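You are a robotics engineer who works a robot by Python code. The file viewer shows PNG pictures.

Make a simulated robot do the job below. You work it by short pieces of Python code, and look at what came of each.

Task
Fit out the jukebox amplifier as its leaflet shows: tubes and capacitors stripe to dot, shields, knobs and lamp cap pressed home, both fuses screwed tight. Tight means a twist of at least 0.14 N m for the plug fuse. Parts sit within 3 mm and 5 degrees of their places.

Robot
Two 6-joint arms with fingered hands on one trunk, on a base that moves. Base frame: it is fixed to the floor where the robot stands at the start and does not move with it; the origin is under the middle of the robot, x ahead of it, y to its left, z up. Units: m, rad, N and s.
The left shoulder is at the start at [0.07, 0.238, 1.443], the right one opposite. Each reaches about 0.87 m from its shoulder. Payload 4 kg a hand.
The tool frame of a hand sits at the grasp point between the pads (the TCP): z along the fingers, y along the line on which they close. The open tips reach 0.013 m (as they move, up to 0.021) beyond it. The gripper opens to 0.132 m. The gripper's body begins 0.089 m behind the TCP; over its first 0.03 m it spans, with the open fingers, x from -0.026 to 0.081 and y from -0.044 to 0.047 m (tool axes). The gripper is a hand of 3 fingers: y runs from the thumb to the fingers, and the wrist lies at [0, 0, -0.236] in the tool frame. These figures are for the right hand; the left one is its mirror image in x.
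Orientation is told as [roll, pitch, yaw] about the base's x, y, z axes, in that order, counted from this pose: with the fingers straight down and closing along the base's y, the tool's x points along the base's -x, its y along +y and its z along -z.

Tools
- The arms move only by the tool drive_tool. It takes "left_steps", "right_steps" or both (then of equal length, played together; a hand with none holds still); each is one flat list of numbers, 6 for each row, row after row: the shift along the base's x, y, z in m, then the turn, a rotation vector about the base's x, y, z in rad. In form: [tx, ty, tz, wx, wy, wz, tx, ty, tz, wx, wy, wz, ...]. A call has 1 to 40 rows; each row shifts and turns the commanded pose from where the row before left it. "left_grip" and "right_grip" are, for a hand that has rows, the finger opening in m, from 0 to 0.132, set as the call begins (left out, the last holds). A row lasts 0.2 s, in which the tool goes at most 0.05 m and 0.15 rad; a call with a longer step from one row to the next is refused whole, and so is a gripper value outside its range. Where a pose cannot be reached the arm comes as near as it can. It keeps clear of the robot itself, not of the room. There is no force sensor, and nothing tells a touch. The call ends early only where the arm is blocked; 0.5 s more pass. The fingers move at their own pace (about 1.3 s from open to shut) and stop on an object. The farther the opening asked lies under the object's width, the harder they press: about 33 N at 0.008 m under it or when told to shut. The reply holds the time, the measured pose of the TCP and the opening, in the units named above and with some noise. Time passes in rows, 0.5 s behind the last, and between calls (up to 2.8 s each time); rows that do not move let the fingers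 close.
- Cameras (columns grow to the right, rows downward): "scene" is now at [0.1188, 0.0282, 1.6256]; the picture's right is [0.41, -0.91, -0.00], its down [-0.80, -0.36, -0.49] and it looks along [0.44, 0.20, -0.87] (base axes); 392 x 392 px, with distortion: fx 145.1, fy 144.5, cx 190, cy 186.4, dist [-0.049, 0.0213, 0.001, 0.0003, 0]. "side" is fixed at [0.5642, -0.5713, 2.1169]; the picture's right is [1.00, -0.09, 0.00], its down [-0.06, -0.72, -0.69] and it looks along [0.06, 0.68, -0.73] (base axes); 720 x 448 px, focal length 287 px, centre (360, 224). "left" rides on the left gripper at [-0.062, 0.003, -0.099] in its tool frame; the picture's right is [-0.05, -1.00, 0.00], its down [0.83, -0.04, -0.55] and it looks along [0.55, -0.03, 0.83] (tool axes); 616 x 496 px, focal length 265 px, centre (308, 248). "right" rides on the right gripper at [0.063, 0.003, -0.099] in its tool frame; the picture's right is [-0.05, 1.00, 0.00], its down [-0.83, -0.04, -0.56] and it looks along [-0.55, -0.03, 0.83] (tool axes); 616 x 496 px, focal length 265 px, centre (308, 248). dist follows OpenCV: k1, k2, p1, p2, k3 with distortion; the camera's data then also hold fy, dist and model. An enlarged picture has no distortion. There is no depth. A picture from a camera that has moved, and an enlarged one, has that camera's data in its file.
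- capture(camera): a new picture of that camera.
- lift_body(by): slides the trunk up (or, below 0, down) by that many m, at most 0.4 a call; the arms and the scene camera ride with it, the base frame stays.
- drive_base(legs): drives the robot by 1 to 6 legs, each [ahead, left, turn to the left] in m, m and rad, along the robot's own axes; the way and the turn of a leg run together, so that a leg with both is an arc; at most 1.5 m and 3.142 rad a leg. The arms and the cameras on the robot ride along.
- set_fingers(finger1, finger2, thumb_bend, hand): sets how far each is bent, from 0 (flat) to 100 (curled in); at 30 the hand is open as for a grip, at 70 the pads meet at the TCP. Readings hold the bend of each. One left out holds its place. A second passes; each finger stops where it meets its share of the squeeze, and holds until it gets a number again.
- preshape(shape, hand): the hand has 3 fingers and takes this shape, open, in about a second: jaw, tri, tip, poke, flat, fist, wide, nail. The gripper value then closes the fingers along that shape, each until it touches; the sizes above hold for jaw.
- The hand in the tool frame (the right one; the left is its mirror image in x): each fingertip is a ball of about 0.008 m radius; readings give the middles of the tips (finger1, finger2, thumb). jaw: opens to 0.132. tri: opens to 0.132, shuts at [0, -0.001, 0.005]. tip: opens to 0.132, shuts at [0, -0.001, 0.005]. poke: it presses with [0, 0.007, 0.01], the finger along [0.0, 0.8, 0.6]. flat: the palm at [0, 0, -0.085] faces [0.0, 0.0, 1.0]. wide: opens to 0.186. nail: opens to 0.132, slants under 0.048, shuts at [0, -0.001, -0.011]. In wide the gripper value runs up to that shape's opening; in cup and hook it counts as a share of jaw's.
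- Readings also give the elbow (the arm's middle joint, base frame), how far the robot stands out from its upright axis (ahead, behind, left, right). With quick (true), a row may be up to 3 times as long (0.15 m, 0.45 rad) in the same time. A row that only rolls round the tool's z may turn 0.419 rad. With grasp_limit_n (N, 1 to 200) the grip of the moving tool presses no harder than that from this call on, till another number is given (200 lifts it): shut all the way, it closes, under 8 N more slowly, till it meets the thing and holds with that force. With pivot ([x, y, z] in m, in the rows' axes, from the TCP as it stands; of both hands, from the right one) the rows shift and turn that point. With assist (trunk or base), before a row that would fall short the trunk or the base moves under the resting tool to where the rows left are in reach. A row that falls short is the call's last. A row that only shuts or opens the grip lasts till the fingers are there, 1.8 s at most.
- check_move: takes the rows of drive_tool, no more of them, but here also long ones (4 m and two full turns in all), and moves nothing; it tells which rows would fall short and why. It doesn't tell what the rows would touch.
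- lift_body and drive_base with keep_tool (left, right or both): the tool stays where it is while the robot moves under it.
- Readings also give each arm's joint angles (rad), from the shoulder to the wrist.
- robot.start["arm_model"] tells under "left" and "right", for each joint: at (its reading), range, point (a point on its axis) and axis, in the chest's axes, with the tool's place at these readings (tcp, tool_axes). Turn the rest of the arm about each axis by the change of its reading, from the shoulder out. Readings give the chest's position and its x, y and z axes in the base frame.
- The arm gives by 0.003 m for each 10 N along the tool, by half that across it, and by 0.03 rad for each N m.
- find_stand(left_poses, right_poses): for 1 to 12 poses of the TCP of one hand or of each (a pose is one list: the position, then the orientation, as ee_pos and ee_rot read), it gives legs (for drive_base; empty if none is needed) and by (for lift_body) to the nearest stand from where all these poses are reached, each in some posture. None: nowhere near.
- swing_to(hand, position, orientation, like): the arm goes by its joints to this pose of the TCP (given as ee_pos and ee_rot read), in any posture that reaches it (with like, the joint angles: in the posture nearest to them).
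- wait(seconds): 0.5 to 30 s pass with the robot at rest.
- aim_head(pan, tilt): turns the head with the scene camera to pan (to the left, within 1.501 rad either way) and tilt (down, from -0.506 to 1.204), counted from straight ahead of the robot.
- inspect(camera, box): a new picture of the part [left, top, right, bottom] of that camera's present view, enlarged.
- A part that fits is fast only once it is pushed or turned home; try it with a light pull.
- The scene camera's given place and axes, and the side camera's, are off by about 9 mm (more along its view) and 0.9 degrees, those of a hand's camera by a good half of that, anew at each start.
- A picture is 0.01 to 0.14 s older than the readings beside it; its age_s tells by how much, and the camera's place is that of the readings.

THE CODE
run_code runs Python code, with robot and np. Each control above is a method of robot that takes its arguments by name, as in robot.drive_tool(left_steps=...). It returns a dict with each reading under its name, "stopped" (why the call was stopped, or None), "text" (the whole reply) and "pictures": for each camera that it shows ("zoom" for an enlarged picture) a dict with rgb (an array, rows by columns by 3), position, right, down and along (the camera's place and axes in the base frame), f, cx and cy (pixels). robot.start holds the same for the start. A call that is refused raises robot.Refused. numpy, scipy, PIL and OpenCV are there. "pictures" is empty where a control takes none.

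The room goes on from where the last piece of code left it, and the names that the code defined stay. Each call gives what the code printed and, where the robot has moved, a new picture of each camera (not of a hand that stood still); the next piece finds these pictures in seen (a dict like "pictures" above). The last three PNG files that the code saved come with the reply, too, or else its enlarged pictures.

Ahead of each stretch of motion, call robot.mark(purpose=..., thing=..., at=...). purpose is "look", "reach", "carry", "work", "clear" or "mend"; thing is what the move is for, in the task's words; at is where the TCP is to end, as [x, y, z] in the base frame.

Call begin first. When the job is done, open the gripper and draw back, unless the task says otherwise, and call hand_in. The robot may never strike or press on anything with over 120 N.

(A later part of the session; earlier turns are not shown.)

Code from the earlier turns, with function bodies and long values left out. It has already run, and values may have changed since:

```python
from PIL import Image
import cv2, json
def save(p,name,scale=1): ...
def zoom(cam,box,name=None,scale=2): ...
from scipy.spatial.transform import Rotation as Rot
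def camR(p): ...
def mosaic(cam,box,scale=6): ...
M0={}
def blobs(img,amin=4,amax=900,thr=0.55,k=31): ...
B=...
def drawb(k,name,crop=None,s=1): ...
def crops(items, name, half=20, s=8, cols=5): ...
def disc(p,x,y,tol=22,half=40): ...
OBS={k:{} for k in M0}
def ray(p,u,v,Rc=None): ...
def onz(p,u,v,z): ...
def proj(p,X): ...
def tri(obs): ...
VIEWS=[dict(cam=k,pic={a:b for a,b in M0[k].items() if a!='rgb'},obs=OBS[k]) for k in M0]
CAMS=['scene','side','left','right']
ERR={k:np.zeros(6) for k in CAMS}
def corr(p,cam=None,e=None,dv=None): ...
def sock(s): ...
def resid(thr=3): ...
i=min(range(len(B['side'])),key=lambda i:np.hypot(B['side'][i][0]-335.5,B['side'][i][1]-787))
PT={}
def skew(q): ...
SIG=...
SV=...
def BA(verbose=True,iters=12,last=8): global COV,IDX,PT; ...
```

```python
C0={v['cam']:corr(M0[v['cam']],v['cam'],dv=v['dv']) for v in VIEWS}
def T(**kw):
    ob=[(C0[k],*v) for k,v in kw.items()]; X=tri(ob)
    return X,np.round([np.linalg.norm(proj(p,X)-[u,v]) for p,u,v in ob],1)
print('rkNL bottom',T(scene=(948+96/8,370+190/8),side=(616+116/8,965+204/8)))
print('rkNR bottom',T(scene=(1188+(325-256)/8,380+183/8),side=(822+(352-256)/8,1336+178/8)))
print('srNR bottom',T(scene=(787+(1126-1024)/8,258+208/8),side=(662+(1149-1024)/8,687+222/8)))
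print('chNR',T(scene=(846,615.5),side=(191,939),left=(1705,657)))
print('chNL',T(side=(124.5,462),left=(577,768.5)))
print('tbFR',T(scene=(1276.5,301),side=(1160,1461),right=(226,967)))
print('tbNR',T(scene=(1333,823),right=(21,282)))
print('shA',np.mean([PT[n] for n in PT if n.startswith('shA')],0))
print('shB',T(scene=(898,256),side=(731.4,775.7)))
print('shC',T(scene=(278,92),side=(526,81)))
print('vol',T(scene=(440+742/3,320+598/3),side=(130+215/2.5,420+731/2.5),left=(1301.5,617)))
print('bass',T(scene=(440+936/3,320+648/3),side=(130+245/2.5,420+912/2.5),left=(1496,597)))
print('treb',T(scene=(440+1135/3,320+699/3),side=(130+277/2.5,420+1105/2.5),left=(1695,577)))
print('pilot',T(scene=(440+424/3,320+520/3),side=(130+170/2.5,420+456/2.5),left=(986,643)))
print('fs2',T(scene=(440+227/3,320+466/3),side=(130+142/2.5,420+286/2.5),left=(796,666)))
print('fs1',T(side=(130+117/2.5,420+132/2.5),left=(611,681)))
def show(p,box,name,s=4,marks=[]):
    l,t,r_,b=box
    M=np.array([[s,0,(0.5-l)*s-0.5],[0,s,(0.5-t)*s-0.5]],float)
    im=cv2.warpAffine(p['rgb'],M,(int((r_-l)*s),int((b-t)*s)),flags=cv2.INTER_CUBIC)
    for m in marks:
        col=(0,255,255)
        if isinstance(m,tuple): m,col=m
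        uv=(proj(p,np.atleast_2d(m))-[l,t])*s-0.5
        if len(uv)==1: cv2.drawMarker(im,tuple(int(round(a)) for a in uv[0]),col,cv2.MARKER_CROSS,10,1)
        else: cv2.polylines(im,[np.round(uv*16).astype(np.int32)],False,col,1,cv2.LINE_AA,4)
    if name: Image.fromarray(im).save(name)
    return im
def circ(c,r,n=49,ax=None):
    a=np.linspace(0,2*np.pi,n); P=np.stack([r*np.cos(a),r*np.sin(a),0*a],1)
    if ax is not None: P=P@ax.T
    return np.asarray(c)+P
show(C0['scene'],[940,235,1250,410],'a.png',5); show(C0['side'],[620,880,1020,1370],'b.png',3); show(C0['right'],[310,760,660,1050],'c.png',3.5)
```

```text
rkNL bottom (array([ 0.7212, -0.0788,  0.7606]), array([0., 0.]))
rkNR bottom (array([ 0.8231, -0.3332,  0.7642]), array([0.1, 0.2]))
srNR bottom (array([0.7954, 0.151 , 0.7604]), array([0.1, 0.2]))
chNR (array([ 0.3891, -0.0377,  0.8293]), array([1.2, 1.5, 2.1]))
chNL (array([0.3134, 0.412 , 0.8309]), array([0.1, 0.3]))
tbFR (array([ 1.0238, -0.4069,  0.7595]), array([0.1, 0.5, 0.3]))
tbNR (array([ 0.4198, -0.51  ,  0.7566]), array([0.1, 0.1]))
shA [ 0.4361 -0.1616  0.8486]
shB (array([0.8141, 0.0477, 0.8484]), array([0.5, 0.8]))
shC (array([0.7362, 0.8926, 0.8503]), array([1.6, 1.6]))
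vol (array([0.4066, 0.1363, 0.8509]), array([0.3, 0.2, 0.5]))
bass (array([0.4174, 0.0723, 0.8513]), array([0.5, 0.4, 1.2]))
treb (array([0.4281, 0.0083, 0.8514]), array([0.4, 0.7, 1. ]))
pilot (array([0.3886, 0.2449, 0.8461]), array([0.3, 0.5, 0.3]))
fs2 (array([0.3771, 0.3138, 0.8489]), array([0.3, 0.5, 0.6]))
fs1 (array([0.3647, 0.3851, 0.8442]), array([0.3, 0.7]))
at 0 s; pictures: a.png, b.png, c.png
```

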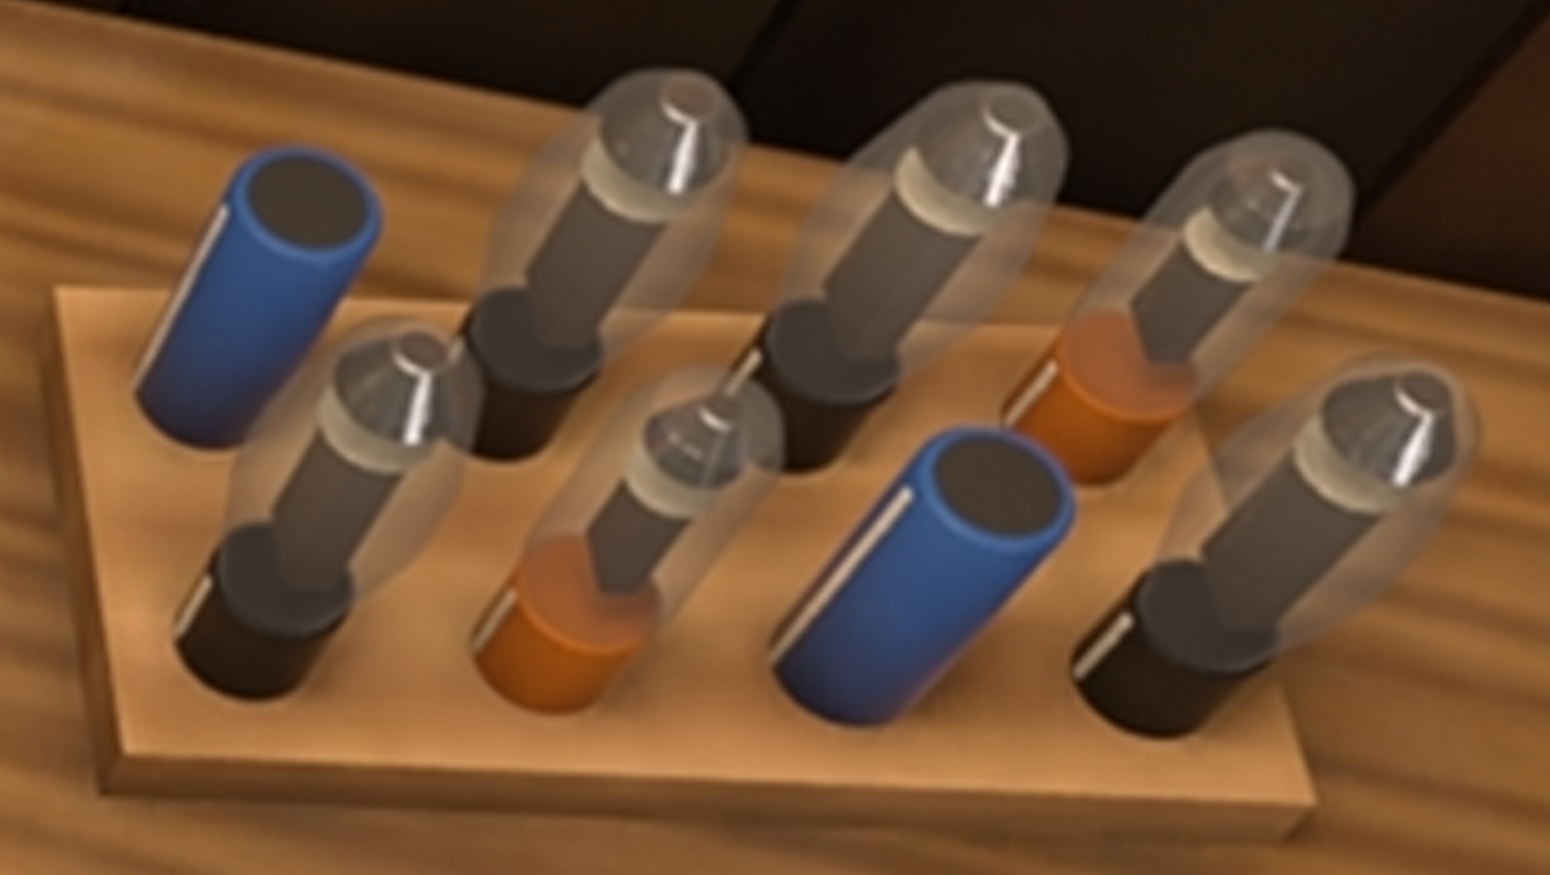

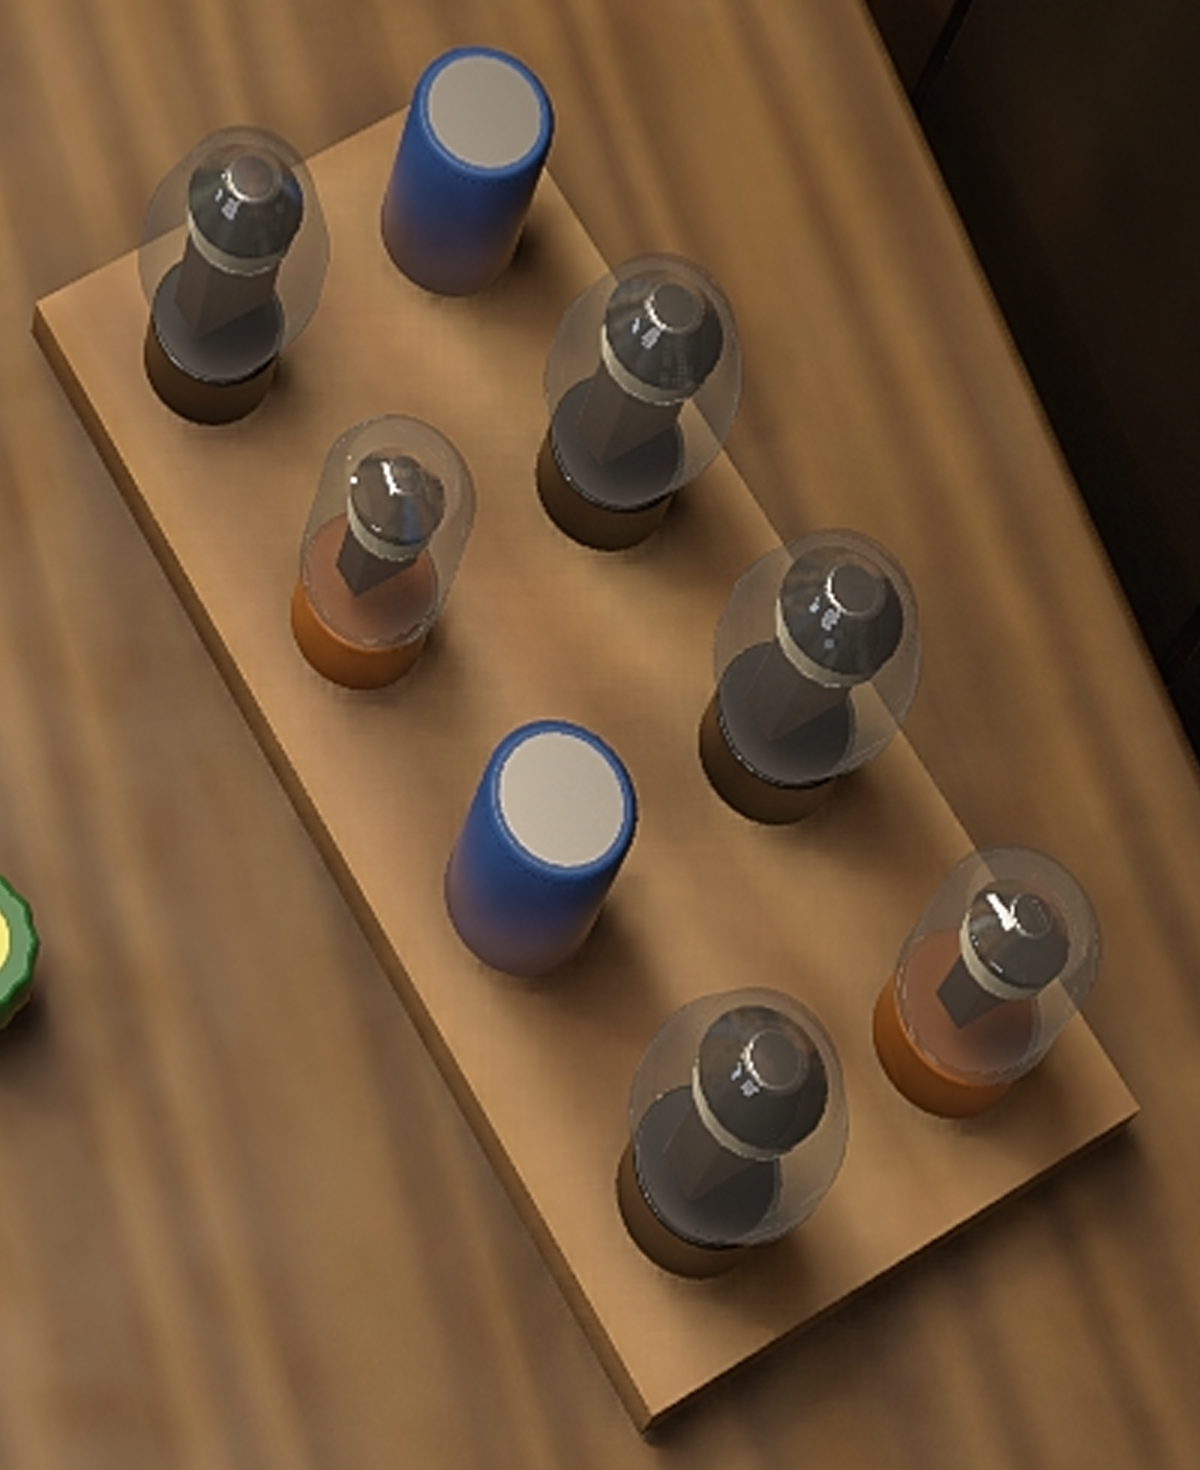

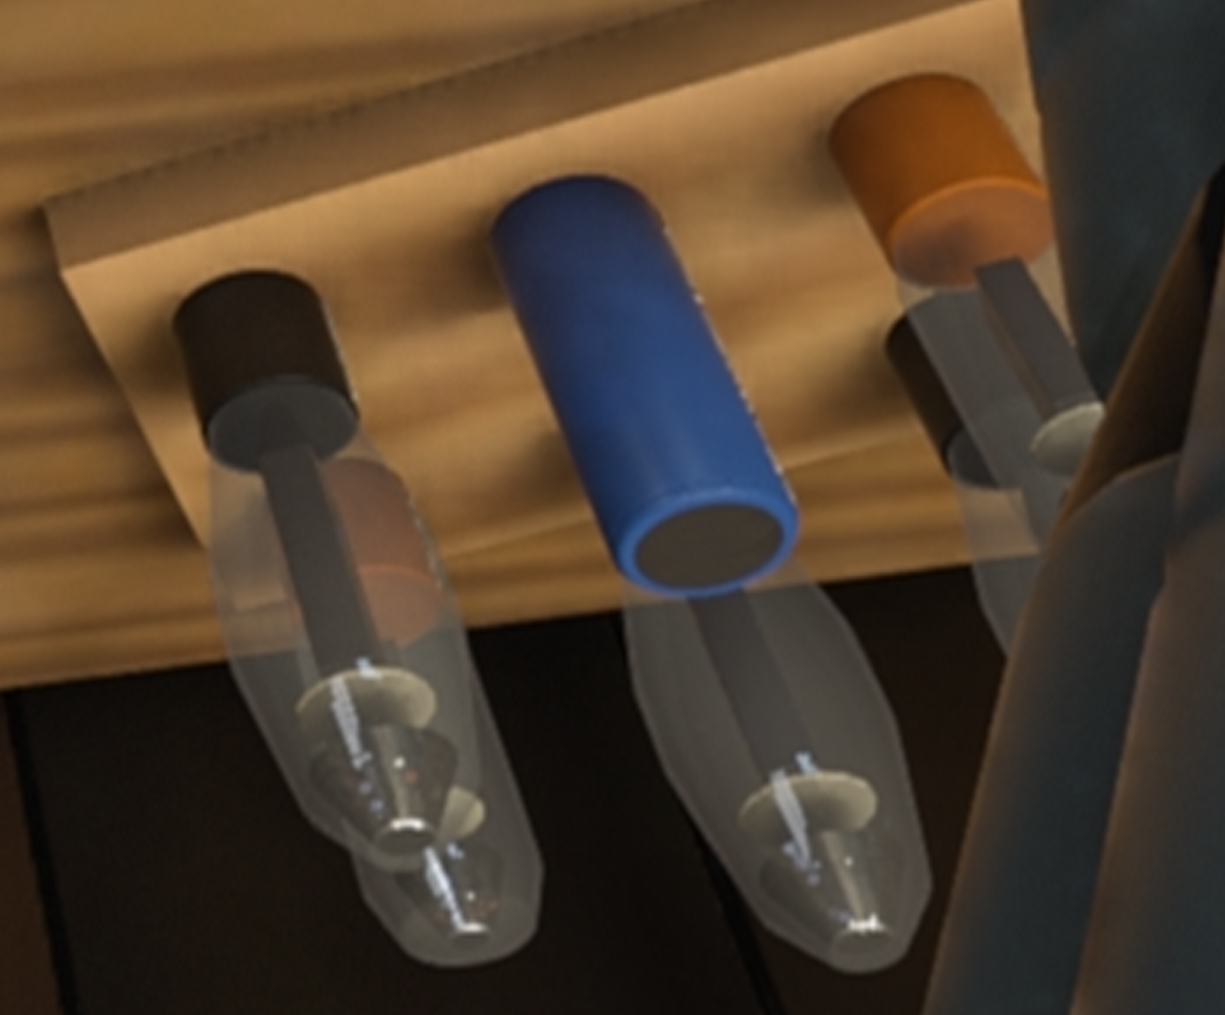

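```python
def sc(x,y): return (940+x/5,235+y/5)
def sd_(x,y): return (620+x/3,880+y/3)
tops={'n0':T(scene=sc(418,352),side=sd_(252,179)),'n1':T(scene=sc(719,409),side=sd_(402,476)),'n3':T(scene=sc(1423,392),side=sd_(775,1059)),
'f1':T(scene=sc(688,102),side=sd_(675,306)),'f2':T(scene=sc(1011,115),side=sd_(856,588)),'f3':T(scene=sc(1283,180),side=sd_(1028,914))}
for k,v in tops.items(): print(k,v)
ZT=0.760; ZR=0.7797; ZS=0.8454
def revol(c,prof): return [circ([c[0],c[1],c[2]+z],r) for r,z in prof]
PROF={'out':[(0.0155,0),(0.0155,0.03),(0.0225,0.065),(0.021,0.08),(0.015,0.108),(0.007,0.118)],'rect':[(0.0165,0),(0.0165,0.026),(0.0175,0.04),(0.0175,0.088),(0.009,0.1)],'cap':[(0.0175,0),(0.0175,0.074)]}
RK={'n0':('out',tops['n0'][0]),'n1':('rect',tops['n1'][0]),'n2':('cap',PT['cap2']),'n3':('out',tops['n3'][0]),'f0':('cap',PT['cap1']),'f1':('out',tops['f1'][0]),'f2':('out',tops['f2'][0]),'f3':('rect',tops['f3'][0])}
mk=[]
for k,(t,X) in RK.items(): mk+=revol([X[0],X[1],ZR],PROF[t])
show(C0['scene'],[940,235,1250,410],'a.png',5,mk); show(C0['side'],[620,880,1020,1370],'b.png',3,mk); show(C0['right'],[310,760,660,1050],'c.png',3.5,mk)
```

```text
n0 (array([ 0.7634, -0.0959,  0.8941]), array([0.2, 0.3]))
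n1 (array([ 0.7887, -0.1608,  0.879 ]), array([0.4, 0.6]))
n3 (array([ 0.8417, -0.2908,  0.8948]), array([0.1, 0.2]))
f1 (array([ 0.8563, -0.134 ,  0.8946]), array([0.2, 0.4]))
f2 (array([ 0.8825, -0.1992,  0.8948]), array([0.4, 0.7]))
f3 (array([ 0.9079, -0.2633,  0.8764]), array([0.2, 0.4]))
at 0 s; pictures: a.png, b.png, c.png
```

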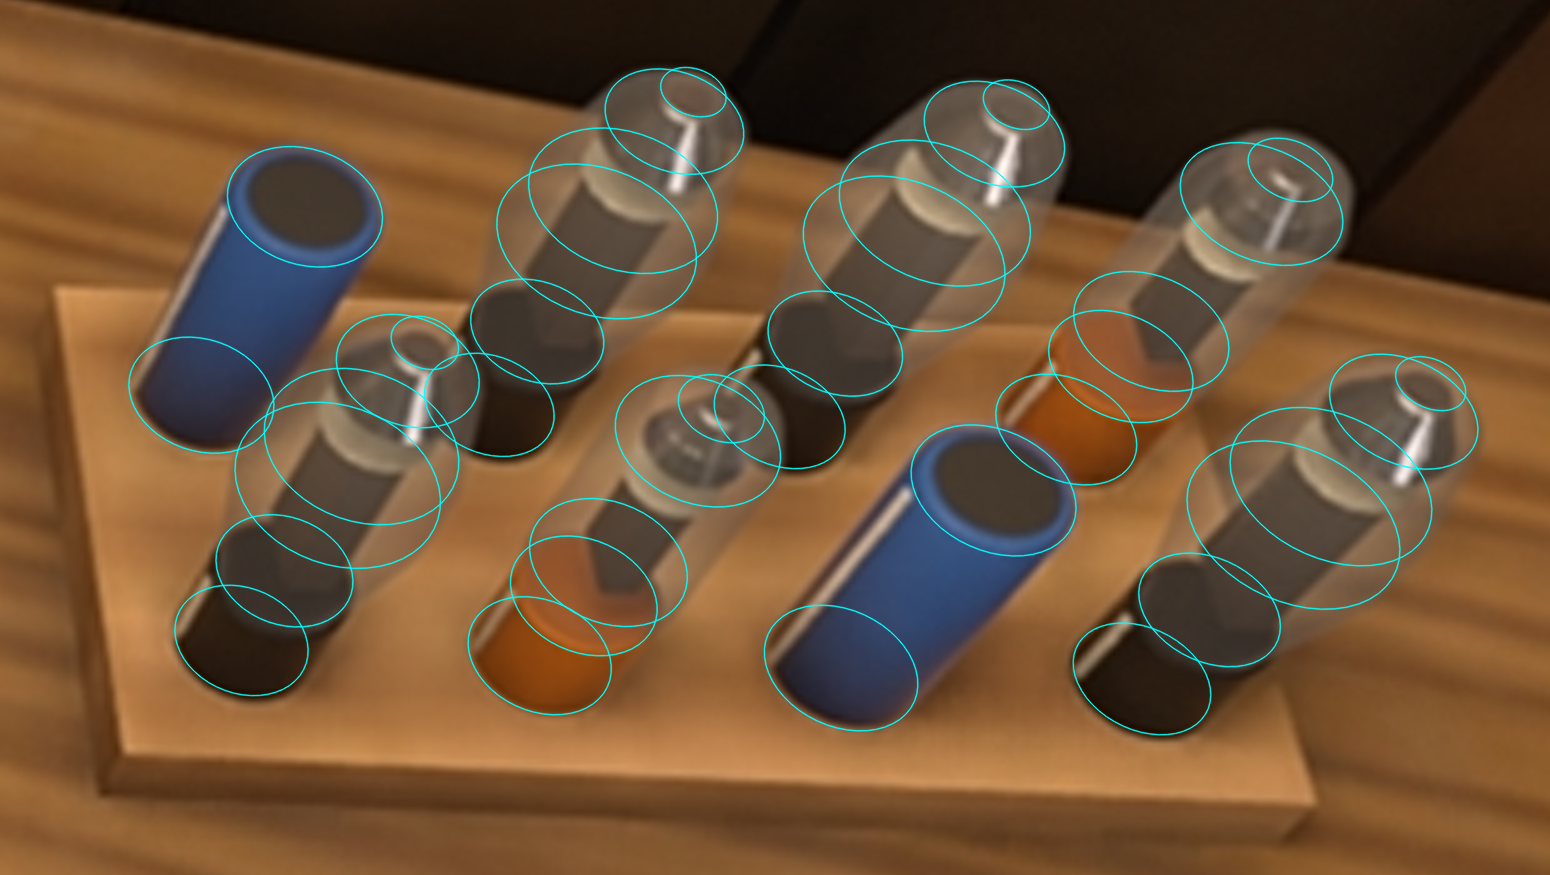

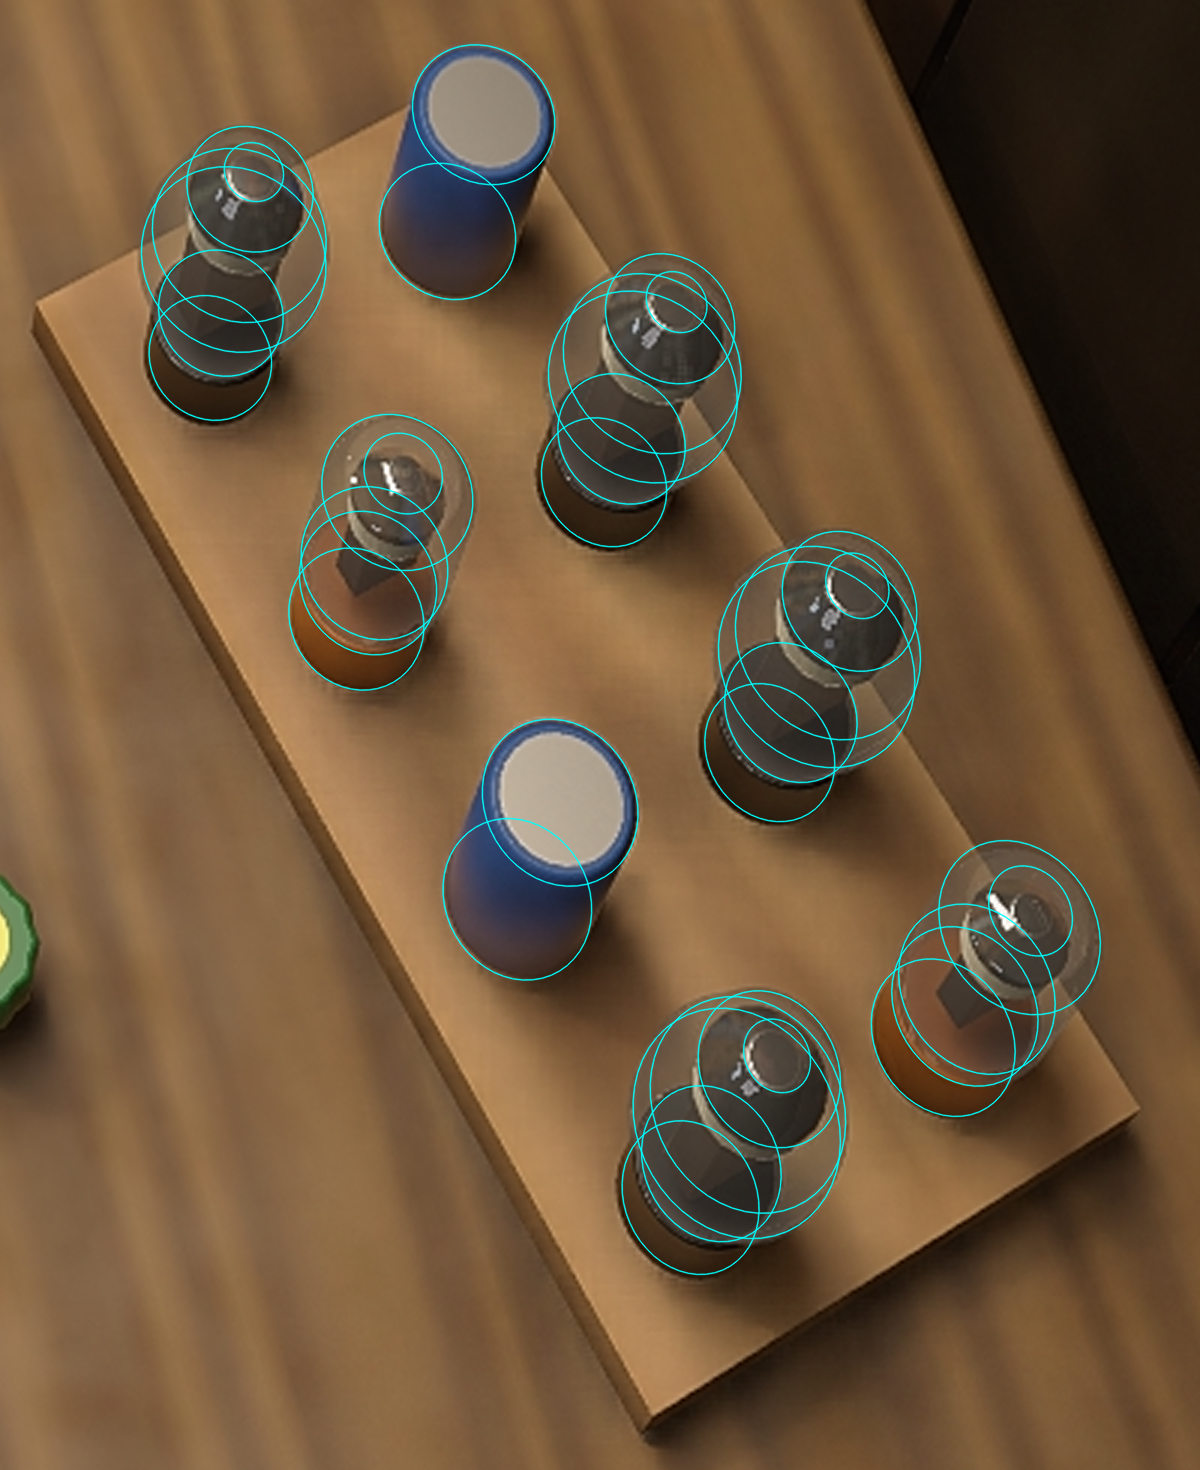

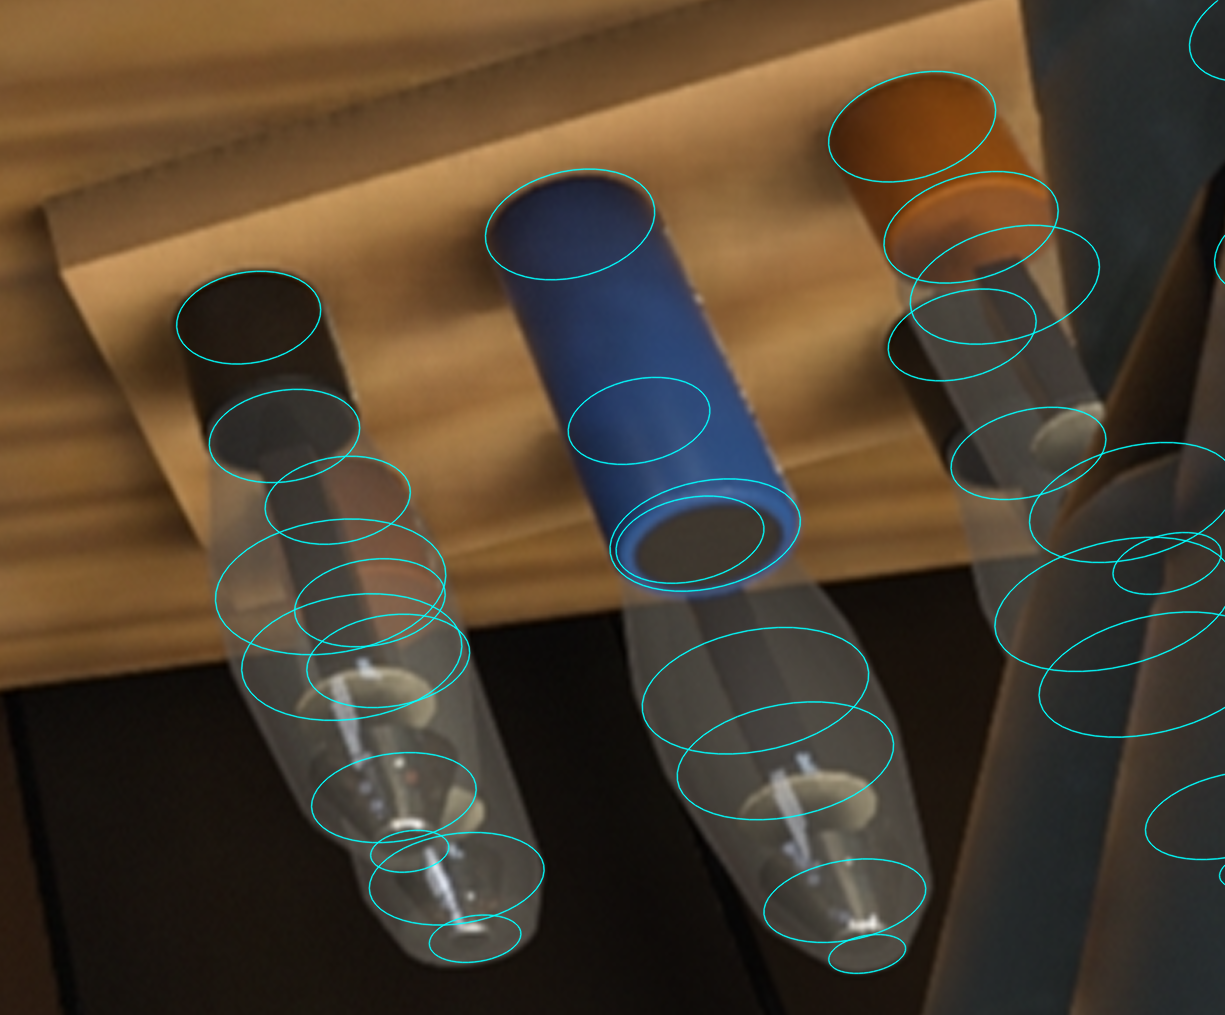

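```python
zs=zoom('side',[80,180,400,448]); zs['cam']='side'; ZS1=corr(zs); save(zs,'a.png',2)
zl=zoom('left',[200,200,500,496]); zl['cam']='left'; ZL1=corr(zl); save(zl,'b.png',1.6)
zh=zoom('scene',[310,205,392,287]); zh['cam']='scene'; ZH1=corr(zh); save(zh,'c.png',2.5)
```

```text
at 0 s; pictures: a.png, b.png, c.png
```

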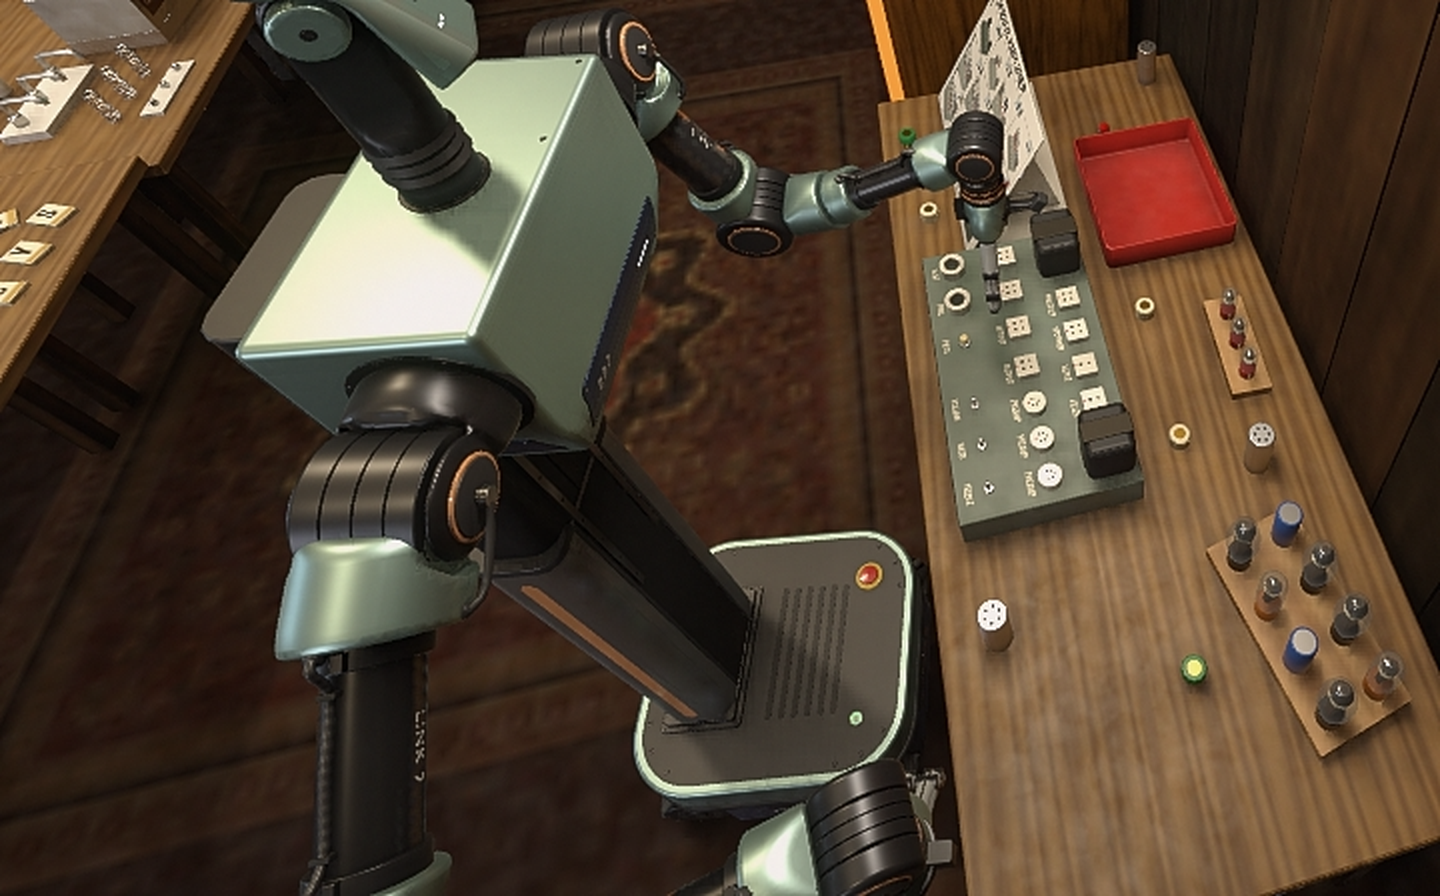

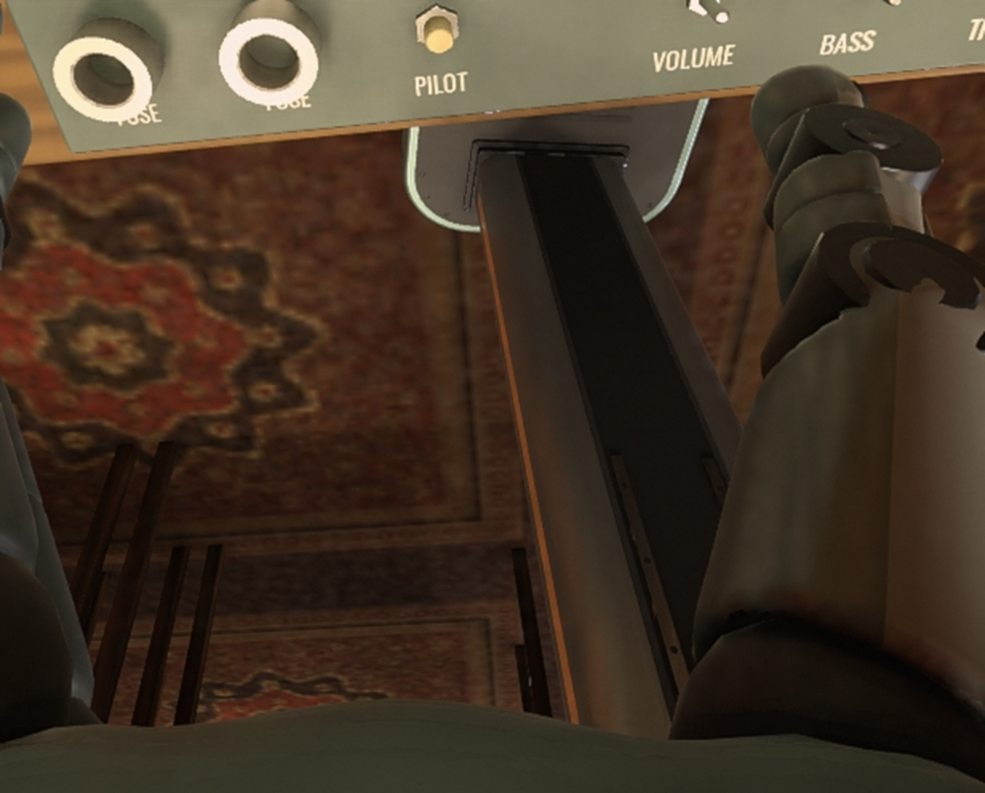

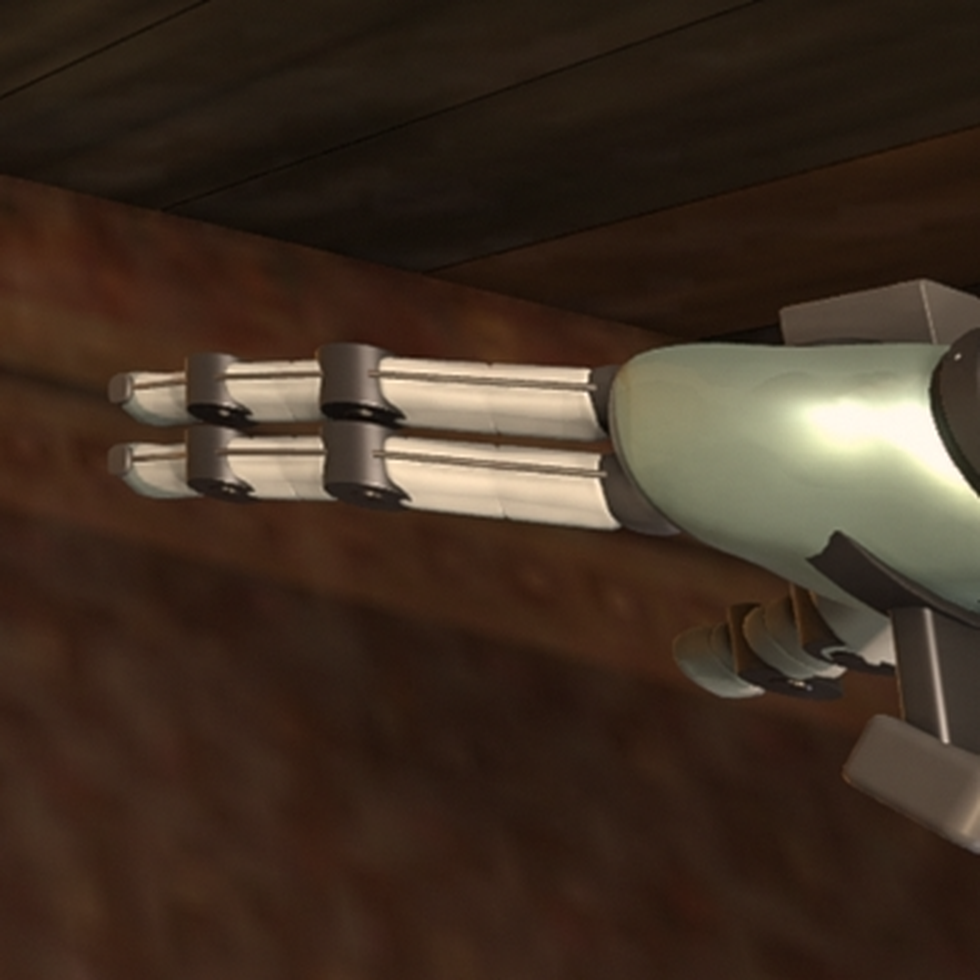

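```python
print('col FL',tri([(ZS1,752/2,592/2),(ZL1,480/1.6,150/1.6)]),'col FR',tri([(ZS1,735/2,722/2),(ZL1,625/1.6,150/1.6)]))
for z in [0.25,0.3]:
    print(z,[onz(ZS1,u/2,v/2,z) for u,v in [(912,640),(800,535),(770,790),(636,760)]])
for u,v in [(603,60),(468,347),(238,352)]: print('chest top',onz(ZS1,u/2,v/2,1.53))
for z in [1.1,1.15,1.2]: print('chest bottom FR',z,onz(ZS1,592/2,450/2,z))
def tf(X):
    a=np.radians(9.55); X=np.asarray(X,float); return np.array([X[0]*np.cos(a)+X[1]*np.sin(a),-X[0]*np.sin(a)+X[1]*np.cos(a),X[2]])
def tfi(U):
    a=np.radians(9.55); U=np.asarray(U,float); return np.array([U[0]*np.cos(a)-U[1]*np.sin(a),U[0]*np.sin(a)+U[1]*np.cos(a),U[2]])
X,e=T(scene=(414,200),side=(342,250)); print('leaflet TR',X,tf(X),e)
X,e=T(scene=(96,373),side=(153,177)); print('leaflet BL',X,tf(X),e)
print('leaflet BR',tf(onz(C0['side'],204,445,ZT)),'back R',tf(onz(C0['side'],381,372,ZT)),'back L',tf(onz(C0['side'],319,148,ZT)))
print('leaflet TL',tf(onz(C0['scene'],34,121,X[2]*0+T(scene=(414,200),side=(342,250))[0][2])))
X,e=T(scene=(421,119),side=(606,213)); print('tray FL',X,tf(X),e); zt=X[2]
print('tray',[tf(onz(C0['side'],u,v,zt)) for u,v in [(396,249),(452,446),(686,398),(606,211)]])
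print('lamp cap',[tf(onz(C0['side'],449,226,z)) for z in [0.775,0.785]])
X,e=T(scene=(440+1200/3,320+65/3),side=(130+912/2.5,420+790/2.5)); print('trafo R top',X,tf(X),e); ztr=X[2]
print('trafoR',[tf(onz(C0['side'],130+u/2.5,420+v/2.5,ztr)) for u,v in [(683,835),(701,920),(932,872),(912,790)]])
print('trafoR scene',[tf(onz(C0['scene'],440+u/3,320+v/3,ztr-0.01)) for u,v in [(1125,72),(1337,115),(1310,265),(1092,222)]])
print('trafoL',[tf(onz(C0['side'],u,v,ztr)) for u,v in [(317,400),(322,426),(403,411),(399,388)]])
print('table',[tf(onz(C0['side'],u,v,ZT)) for u,v in [(45,185),(565,98),(1160,1461)]],tf([0.4198,-0.51,0.76]))
print('wall',[tf(onz(C0['side'],u,v,ZT)) for u,v in [(1112,1335)]])
for n in ['fuseA','fuseB','k2']: print(n,tf(PT[n]))
print('k1',tf(onz(C0['side'],135.5,372.9,PT['k2'][2])),'k3',tf(onz(C0['side'],584.5,774.1,PT['k2'][2])))
for s in ['O1','O2','O3','O4','R1']: print(s,tf(sock(s)))
for s in ['R2_d','R1_d','F1_d','F1_n','F1_f','F2_d','F2_n','F2_f','P1_d','P1_f','P1_nl','P1_nr','P1_fl','P1_fr','P2_d','P3_d','O3_d','O3_nl','O3_fr']: print(s,tf(PT[s]))
# finger joints in tool frame (right)
R0=np.diag([-1.,1,-1])
def Rtool(rpy): return Rot.from_euler('xyz',rpy).as_matrix()@R0
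st=robot.start
pr=dict(st['pictures']['right']); pr['cam']='right'; pr=corr(pr)
Rt=Rtool(st['right_ee_rot']); pt=np.array(st['right_ee_pos'])
for nm,u,v,x in [('f PIP',543,275,0.023),('f DIP',511,214,0.022),('t PIP',100,320,0.012),('t DIP',124,261,0.011)]:
    o=Rt.T@(pr['position']-pt); d=Rt.T@ray(pr,u,v); print(nm,o+d*(x-o[0])/d[0])
```

```text
col FL [-0.0668  0.1023  0.2663] col FR [-0.0589 -0.1087  0.2622]
0.25 [array([ 0.2312, -0.0006,  0.25  ]), array([0.0024, 0.2071, 0.25  ]), array([ 0.0147, -0.2109,  0.25  ]), array([-0.2155, -0.1497,  0.25  ])]
0.3 [array([ 0.2402, -0.0158,  0.3   ]), array([0.0175, 0.1863, 0.3   ]), array([ 0.0295, -0.2205,  0.3   ]), array([-0.1945, -0.1609,  0.3   ])]
chest top [0.1456 0.1301 1.53  ]
chest top [ 0.1383 -0.1726  1.53  ]
chest top [-0.0204 -0.1634  1.53  ]
chest bottom FR 1.1 [ 0.013  -0.0306  1.1   ]
chest bottom FR 1.15 [ 0.0402 -0.0571  1.15  ]
chest bottom FR 1.2 [ 0.0675 -0.0836  1.2   ]
leaflet TR [0.5287 0.4813 1.0242] [0.6012 0.3869 1.0242] [0.2 0.3]
leaflet BL [0.3089 0.8669 0.7664] [0.4485 0.8036 0.7664] [2.8 2.7]
leaflet BR [0.4511 0.4112 0.76  ] back R [0.6399 0.4595 0.76  ] back L [0.6402 0.807  0.76  ]
leaflet TL [0.5988 0.8061 1.0242]
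tray FL [0.806  0.7199 0.8096] [0.9142 0.5762 0.8096] [0.2 0.3]
tray [array([0.6837, 0.5794, 0.8096]), array([0.6799, 0.3127, 0.8096]), array([0.9145, 0.313 , 0.8096]), array([0.915 , 0.5788, 0.8096])]
lamp cap [array([0.7533, 0.6319, 0.775 ]), array([0.7512, 0.6223, 0.785 ])]
trafo R top [0.6276 0.0663 0.9079] [ 0.6299 -0.0387  0.9079] [0.3 0.5]
trafoR [array([ 0.5587, -0.0356,  0.9079]), array([ 0.558 , -0.0639,  0.9079]), array([ 0.6292, -0.0661,  0.9079]), array([ 0.6301, -0.0384,  0.9079])]
trafoR scene [array([ 0.627 , -0.0151,  0.8979]), array([ 0.6286, -0.088 ,  0.8979]), array([ 0.5677, -0.0875,  0.8979]), array([ 0.565 , -0.0152,  0.8979])]
trafoL [array([0.5581, 0.3201, 0.9079]), array([0.557 , 0.29  , 0.9079]), array([0.6304, 0.2887, 0.9079]), array([0.6326, 0.3154, 0.9079])]
table [array([0.3273, 0.8235, 0.76  ]), array([0.941 , 0.8204, 0.76  ]), array([ 0.942 , -0.5709,  0.76  ])] [ 0.3294 -0.5726  0.76  ]
wall [array([ 0.9466, -0.4985,  0.76  ])]
fuseA [ 0.6362 -0.3381  0.7947]
fuseB [0.3778 0.6886 0.7953]
k2 [0.7203 0.2055 0.7823]
k1 [0.397  0.5012 0.7823] k3 [ 0.7112 -0.0263  0.7823]
O1 [0.5086 0.3169 0.8454]
O2 [0.5086 0.2469 0.8454]
O3 [0.5086 0.1768 0.8454]
O4 [0.5086 0.1068 0.8454]
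R1 [0.5935 0.2118 0.8454]
R2_d [0.5796 0.1489 0.8454]
R1_d [0.5796 0.2118 0.8454]
F1_d [0.5796 0.087  0.8453]
F1_n [0.5876 0.0868 0.8454]
F1_f [0.5996 0.0868 0.8454]
F2_d [0.5796 0.0269 0.8454]
F2_n [0.5876 0.0269 0.8454]
F2_f [0.5996 0.0269 0.8454]
P1_d [0.5001 0.0438 0.8455]
P1_f [0.5147 0.0438 0.8455]
P1_nl [0.5057 0.0491 0.8456]
P1_nr [0.5057 0.0386 0.8455]
P1_fl [0.5116 0.0491 0.8455]
P1_fr [0.5117 0.0387 0.8456]
P2_d [ 0.5002 -0.0132  0.8456]
P3_d [ 0.5002 -0.0701  0.8456]
O3_d [0.4946 0.1768 0.8455]
O3_nl [0.5029 0.1825 0.8454]
O3_fr [0.5143 0.1711 0.8454]
f PIP [ 0.023   0.0551 -0.0504]
f DIP [ 0.022   0.0682 -0.0185]
t PIP [ 0.012  -0.056  -0.0486]
t DIP [ 0.011  -0.067  -0.0196]
at 0 s; pictures: none, as the robot has not moved
```

```python
TH=np.radians(9.55)
AM=robot.start['arm_model']
JI=[0,1,3,4,5,6]
class Arm:
    def __init__(s,h):
        m=AM[h]; s.at=np.array(m['at']); s.rng=np.array(m['range']); s.pt=np.array(m['point']); s.ax=np.array(m['axis'],float)
        s.ax[JI]/=np.linalg.norm(s.ax[JI],axis=1)[:,None]
        s.tcp=np.array(m['tcp']); R=np.array(m['tool_axes']).T; U,_,Vt=np.linalg.svd(R); s.R=U@Vt
    def fk(s,q):
        R=np.eye(3); t=np.zeros(3); P=[];A=[]
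        for i in JI:
            P.append(R@s.pt[i]+t); A.append(R@s.ax[i])
            a=s.ax[i]; th=q[i]-s.at[i]; K=np.array([[0,-a[2],a[1]],[a[2],0,-a[0]],[-a[1],a[0],0]])
            Ri=np.eye(3)+np.sin(th)*K+(1-np.cos(th))*K@K
            t=t+R@(s.pt[i]-Ri@s.pt[i]); R=R@Ri
        return R@s.tcp+t,R@s.R,np.array(P),np.array(A)
    def ik(s,p,Rg,q0,lim=True,n=60):
        q=np.array(q0,float)
        for it in range(n):
            x,R,P,A=s.fk(q); e=np.r_[p-x,0.3*Rot.from_matrix(Rg@R.T).as_rotvec()]
            if np.linalg.norm(e)<1e-5: break
            J=np.vstack([np.cross(A,x-P).T,0.3*A.T])
            dq=J.T@np.linalg.solve(J@J.T+1e-5*np.eye(6),e); m=np.abs(dq).max()
            if m>0.3: dq*=0.3/m
            q[JI]+=dq
            if lim: q=np.clip(q,s.rng[:,0],s.rng[:,1])
        return q,np.linalg.norm(e)
    def margin(s,q): return np.minimum(q-s.rng[:,0],s.rng[:,1]-q)[JI]
ARM={h:Arm(h) for h in ['left','right']}
def Rz(a): return Rot.from_euler('z',a).as_matrix()
def Ry_(psi): return Rz(psi)@R0
def reach(h,stand,U,psi_deg,q0=None):
    # stand=(u,v,heading rel. table deg,chest z); U table frame; psi rel. table
    Rb=Rz(np.radians(stand[2])); p=Rb.T@(np.array(U)-[stand[0],stand[1],stand[3]])
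    A=ARM[h]; q,e=A.ik(p,Rb.T@Ry_(np.radians(psi_deg)),A.at if q0 is None else q0,lim=False)
    el=Rb@A.fk(q)[2][2]+[stand[0],stand[1],stand[3]]
    return q,e,el
for h in ARM:
    q=np.array(st[h+'_joint angles']); x,R,P,A=ARM[h].fk(q); print(h,np.array(st['chest axes']).T@x+st['chest position'],st[h+'_ee_pos'],P[2]+st['chest position'],np.linalg.norm(P[2]-P[1]),np.linalg.norm(P[4]-P[2]))
for k,(t,X) in RK.items(): print(k,t,tf(X))
tg={'n0':(0.737,-0.221,0.85),'f3':(0.852,-0.410,0.855),'n3':(0.782,-0.426,0.85),'f0':(0.807,-0.206,0.835),'f3up':(0.852,-0.41,1.0),'R1':(0.5936,0.212,0.92),'R1up':(0.5936,0.212,1.03),'F2':(0.5936,0.027,0.9),'O1':(0.5086,0.317,0.915),'O1up':(0.5086,0.317,1.06),'O4':(0.5086,0.107,0.915),'O4up':(0.5086,0.107,1.06)}
for stand in [(0.22,0.1,0,1.3),(0.27,0.12,0,1.33),(0.22,0.1,15,1.33),(0.25,0.12,15,1.35)]:
    print(stand)
    for n,U in tg.items():
        q,e,el=reach('right',stand,U,0); print('  ',n,np.round(q[JI],2),'err %.4f'%e,'elbow',np.round(el,2))
```

```text
left [0.4507 0.2707 1.0054] [0.4517, 0.2685, 1.0032] [0.1527 0.2773 1.1349] 0.32197746815577016 0.31683279546992216
right [ 0.3969 -0.4456  1.0791] [0.3981, -0.4466, 1.0767] [ 0.0903 -0.5239  1.2971] 0.3219734616393096 0.31690689477858386
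n0 out [ 0.7369 -0.2212  0.8941]
n1 rect [ 0.7511 -0.2895  0.879 ]
n2 cap [ 0.7663 -0.3581  0.8558]
n3 out [ 0.7818 -0.4264  0.8948]
f0 cap [ 0.8067 -0.206   0.855 ]
f1 out [ 0.8222 -0.2742  0.8946]
f2 out [ 0.8372 -0.3428  0.8948]
f3 rect [ 0.8517 -0.4103  0.8764]
(0.22, 0.1, 0, 1.3)
   n0 [ 0.37  0.23  1.5   0.22 -1.87 -1.59] err 0.0000 elbow [ 0.43 -0.21  1.02]
   f3 [ 1.06  0.42  0.29  0.21 -1.4  -2.02] err 0.0326 elbow [ 0.56 -0.27  1.18]
   n3 [ 0.72  0.53  0.77  0.39 -1.57 -1.95] err 0.0000 elbow [ 0.49 -0.3   1.11]
   f0 [ 0.6   0.14  1.11  0.12 -1.71 -1.63] err 0.0000 elbow [ 0.49 -0.18  1.06]
   f3up [ 1.18  0.46  0.51  0.17 -1.72 -1.98] err 0.0000 elbow [ 0.56 -0.28  1.22]
   R1 [-0.48 -1.6   1.6  -1.58 -1.09 -1.61] err 0.0251 elbow [0.32 0.18 1.3 ]
   R1up [ 0.06 -1.38  1.71 -1.4  -1.66 -1.71] err 0.0603 elbow [0.32 0.18 1.24]
   F2 [-0.13 -0.92  2.04 -0.93 -1.73 -1.94] err 0.0000 elbow [0.29 0.12 1.11]
   O1 [-0.58 -1.51  1.44 -1.57 -0.99 -1.44] err 0.1032 elbow [0.3  0.18 1.27]
   O1up [-0.42 -1.86  1.56 -1.83 -1.15 -1.57] err 0.1644 elbow [0.35 0.17 1.37]
   O4 [-0.6  -1.53  2.16 -1.32 -1.09 -2.13] err 0.1185 elbow [0.31 0.18 1.27]
   O4up [-0.02 -1.64  2.34 -1.62 -1.56 -2.32] err 0.1280 elbow [0.32 0.18 1.32]
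(0.27, 0.12, 0, 1.33)
   n0 [ 0.19  0.32  1.63  0.32 -1.81 -1.55] err 0.0000 elbow [ 0.42 -0.22  1.04]
   f3 [ 1.03  0.48  0.19  0.25 -1.28 -2.06] err 0.0002 elbow [ 0.6  -0.26  1.21]
   n3 [ 0.51  0.62  0.94  0.53 -1.55 -1.92] err 0.0000 elbow [ 0.49 -0.3   1.12]
   f0 [ 0.41  0.21  1.29  0.19 -1.71 -1.63] err 0.0000 elbow [ 0.49 -0.18  1.06]
   f3up [ 0.88  0.57  0.89  0.37 -1.83 -1.93] err 0.0000 elbow [ 0.56 -0.29  1.18]
   R1 [-0.61 -1.54  1.77 -1.43 -0.99 -1.79] err 0.0735 elbow [0.36 0.2  1.3 ]
   R1up [-0.07 -1.36  1.97 -1.39 -1.61 -1.96] err 0.1279 elbow [0.36 0.2  1.26]
   F2 [-0.37 -1.01  2.16 -0.91 -1.55 -2.06] err 0.0000 elbow [0.3  0.15 1.16]
   O1 [-0.9  -1.56  1.6  -1.51 -0.67 -1.61] err 0.1543 elbow [0.35 0.2  1.31]
   O1up [-0.38 -1.8   2.27 -1.6  -1.21 -2.26] err 0.3174 elbow [0.39 0.2  1.39]
   O4 [-0.76 -1.49  2.3  -1.28 -1.04 -2.18] err 0.1727 elbow [0.34 0.2  1.29]
   O4up [-0.22 -1.56  2.47 -1.44 -1.55 -2.45] err 0.1373 elbow [0.37 0.2  1.32]
(0.22, 0.1, 15, 1.33)
   n0 [ 0.01  0.7   1.66  0.7  -1.65 -1.25] err 0.0000 elbow [ 0.43 -0.3   1.09]
   f3 [ 0.76  0.74  0.42  0.52 -1.37 -1.99] err 0.0000 elbow [ 0.58 -0.27  1.18]
   n3 [ 0.23  0.92  0.97  0.9  -1.43 -1.78] err 0.0000 elbow [ 0.48 -0.34  1.15]
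   f0 [ 0.29  0.52  1.33  0.5  -1.65 -1.43] err 0.0000 elbow [ 0.49 -0.24  1.07]
   f3up [ 0.66  0.91  0.93  0.69 -1.78 -1.81] err 0.0000 elbow [ 0.55 -0.32  1.19]
   R1 [-0.14 -1.1   1.8  -1.08 -1.53 -1.51] err 0.0000 elbow [0.28 0.17 1.18]
   R1up [-0.11 -1.43  1.93 -1.41 -1.52 -1.66] err 0.0162 elbow [0.29 0.2  1.28]
   F2 [-0.17 -0.45  2.19 -0.48 -1.96 -1.58] err 0.0000 elbow [0.29 0.02 1.04]
   O1 [-0.54 -1.5   1.58 -1.49 -1.03 -1.32] err 0.0464 elbow [0.28 0.2  1.3 ]
   O1up [ 0.1  -1.35  1.81 -1.39 -1.73 -1.54] err 0.1229 elbow [0.3  0.2  1.26]
   O4 [-0.7  -1.55  2.26 -1.17 -1.05 -2.05] err 0.0553 elbow [0.28 0.2  1.31]
   O4up [-0.16 -1.57  2.4  -1.46 -1.54 -2.14] err 0.0673 elbow [0.29 0.21 1.32]
(0.25, 0.12, 15, 1.35)
   n0 [-0.13  0.78  1.7   0.77 -1.53 -1.22] err 0.0000 elbow [ 0.43 -0.31  1.12]
   f3 [ 0.59  0.79  0.54  0.65 -1.36 -1.98] err 0.0000 elbow [ 0.58 -0.27  1.18]
   n3 [ 0.1   0.97  0.98  1.   -1.34 -1.8 ] err 0.0000 elbow [ 0.49 -0.33  1.17]
   f0 [ 0.16  0.58  1.39  0.57 -1.59 -1.41] err 0.0000 elbow [ 0.49 -0.24  1.09]
   f3up [ 0.47  1.    1.02  0.86 -1.71 -1.77] err 0.0000 elbow [ 0.55 -0.33  1.21]
   R1 [-0.37 -1.25  1.89 -1.15 -1.32 -1.62] err 0.0000 elbow [0.29 0.2  1.25]
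   R1up [-0.21 -1.44  2.05 -1.38 -1.44 -1.78] err 0.0489 elbow [0.31 0.22 1.3 ]
   F2 [-0.31 -0.41  2.25 -0.41 -1.9  -1.58] err 0.0000 elbow [0.29 0.02 1.06]
   O1 [-0.69 -1.61  1.68 -1.54 -0.89 -1.43] err 0.0779 elbow [0.32 0.23 1.34]
   O1up [-0.01 -1.34  2.04 -1.4  -1.7  -1.77] err 0.1800 elbow [0.32 0.22 1.28]
   O4 [-0.83 -1.53  2.32 -1.1  -1.   -2.09] err 0.0863 elbow [0.3  0.22 1.32]
   O4up [-0.3  -1.55  2.55 -1.4  -1.49 -2.26] err 0.0911 elbow [0.32 0.23 1.34]
at 0 s; pictures: none, as the robot has not moved
```

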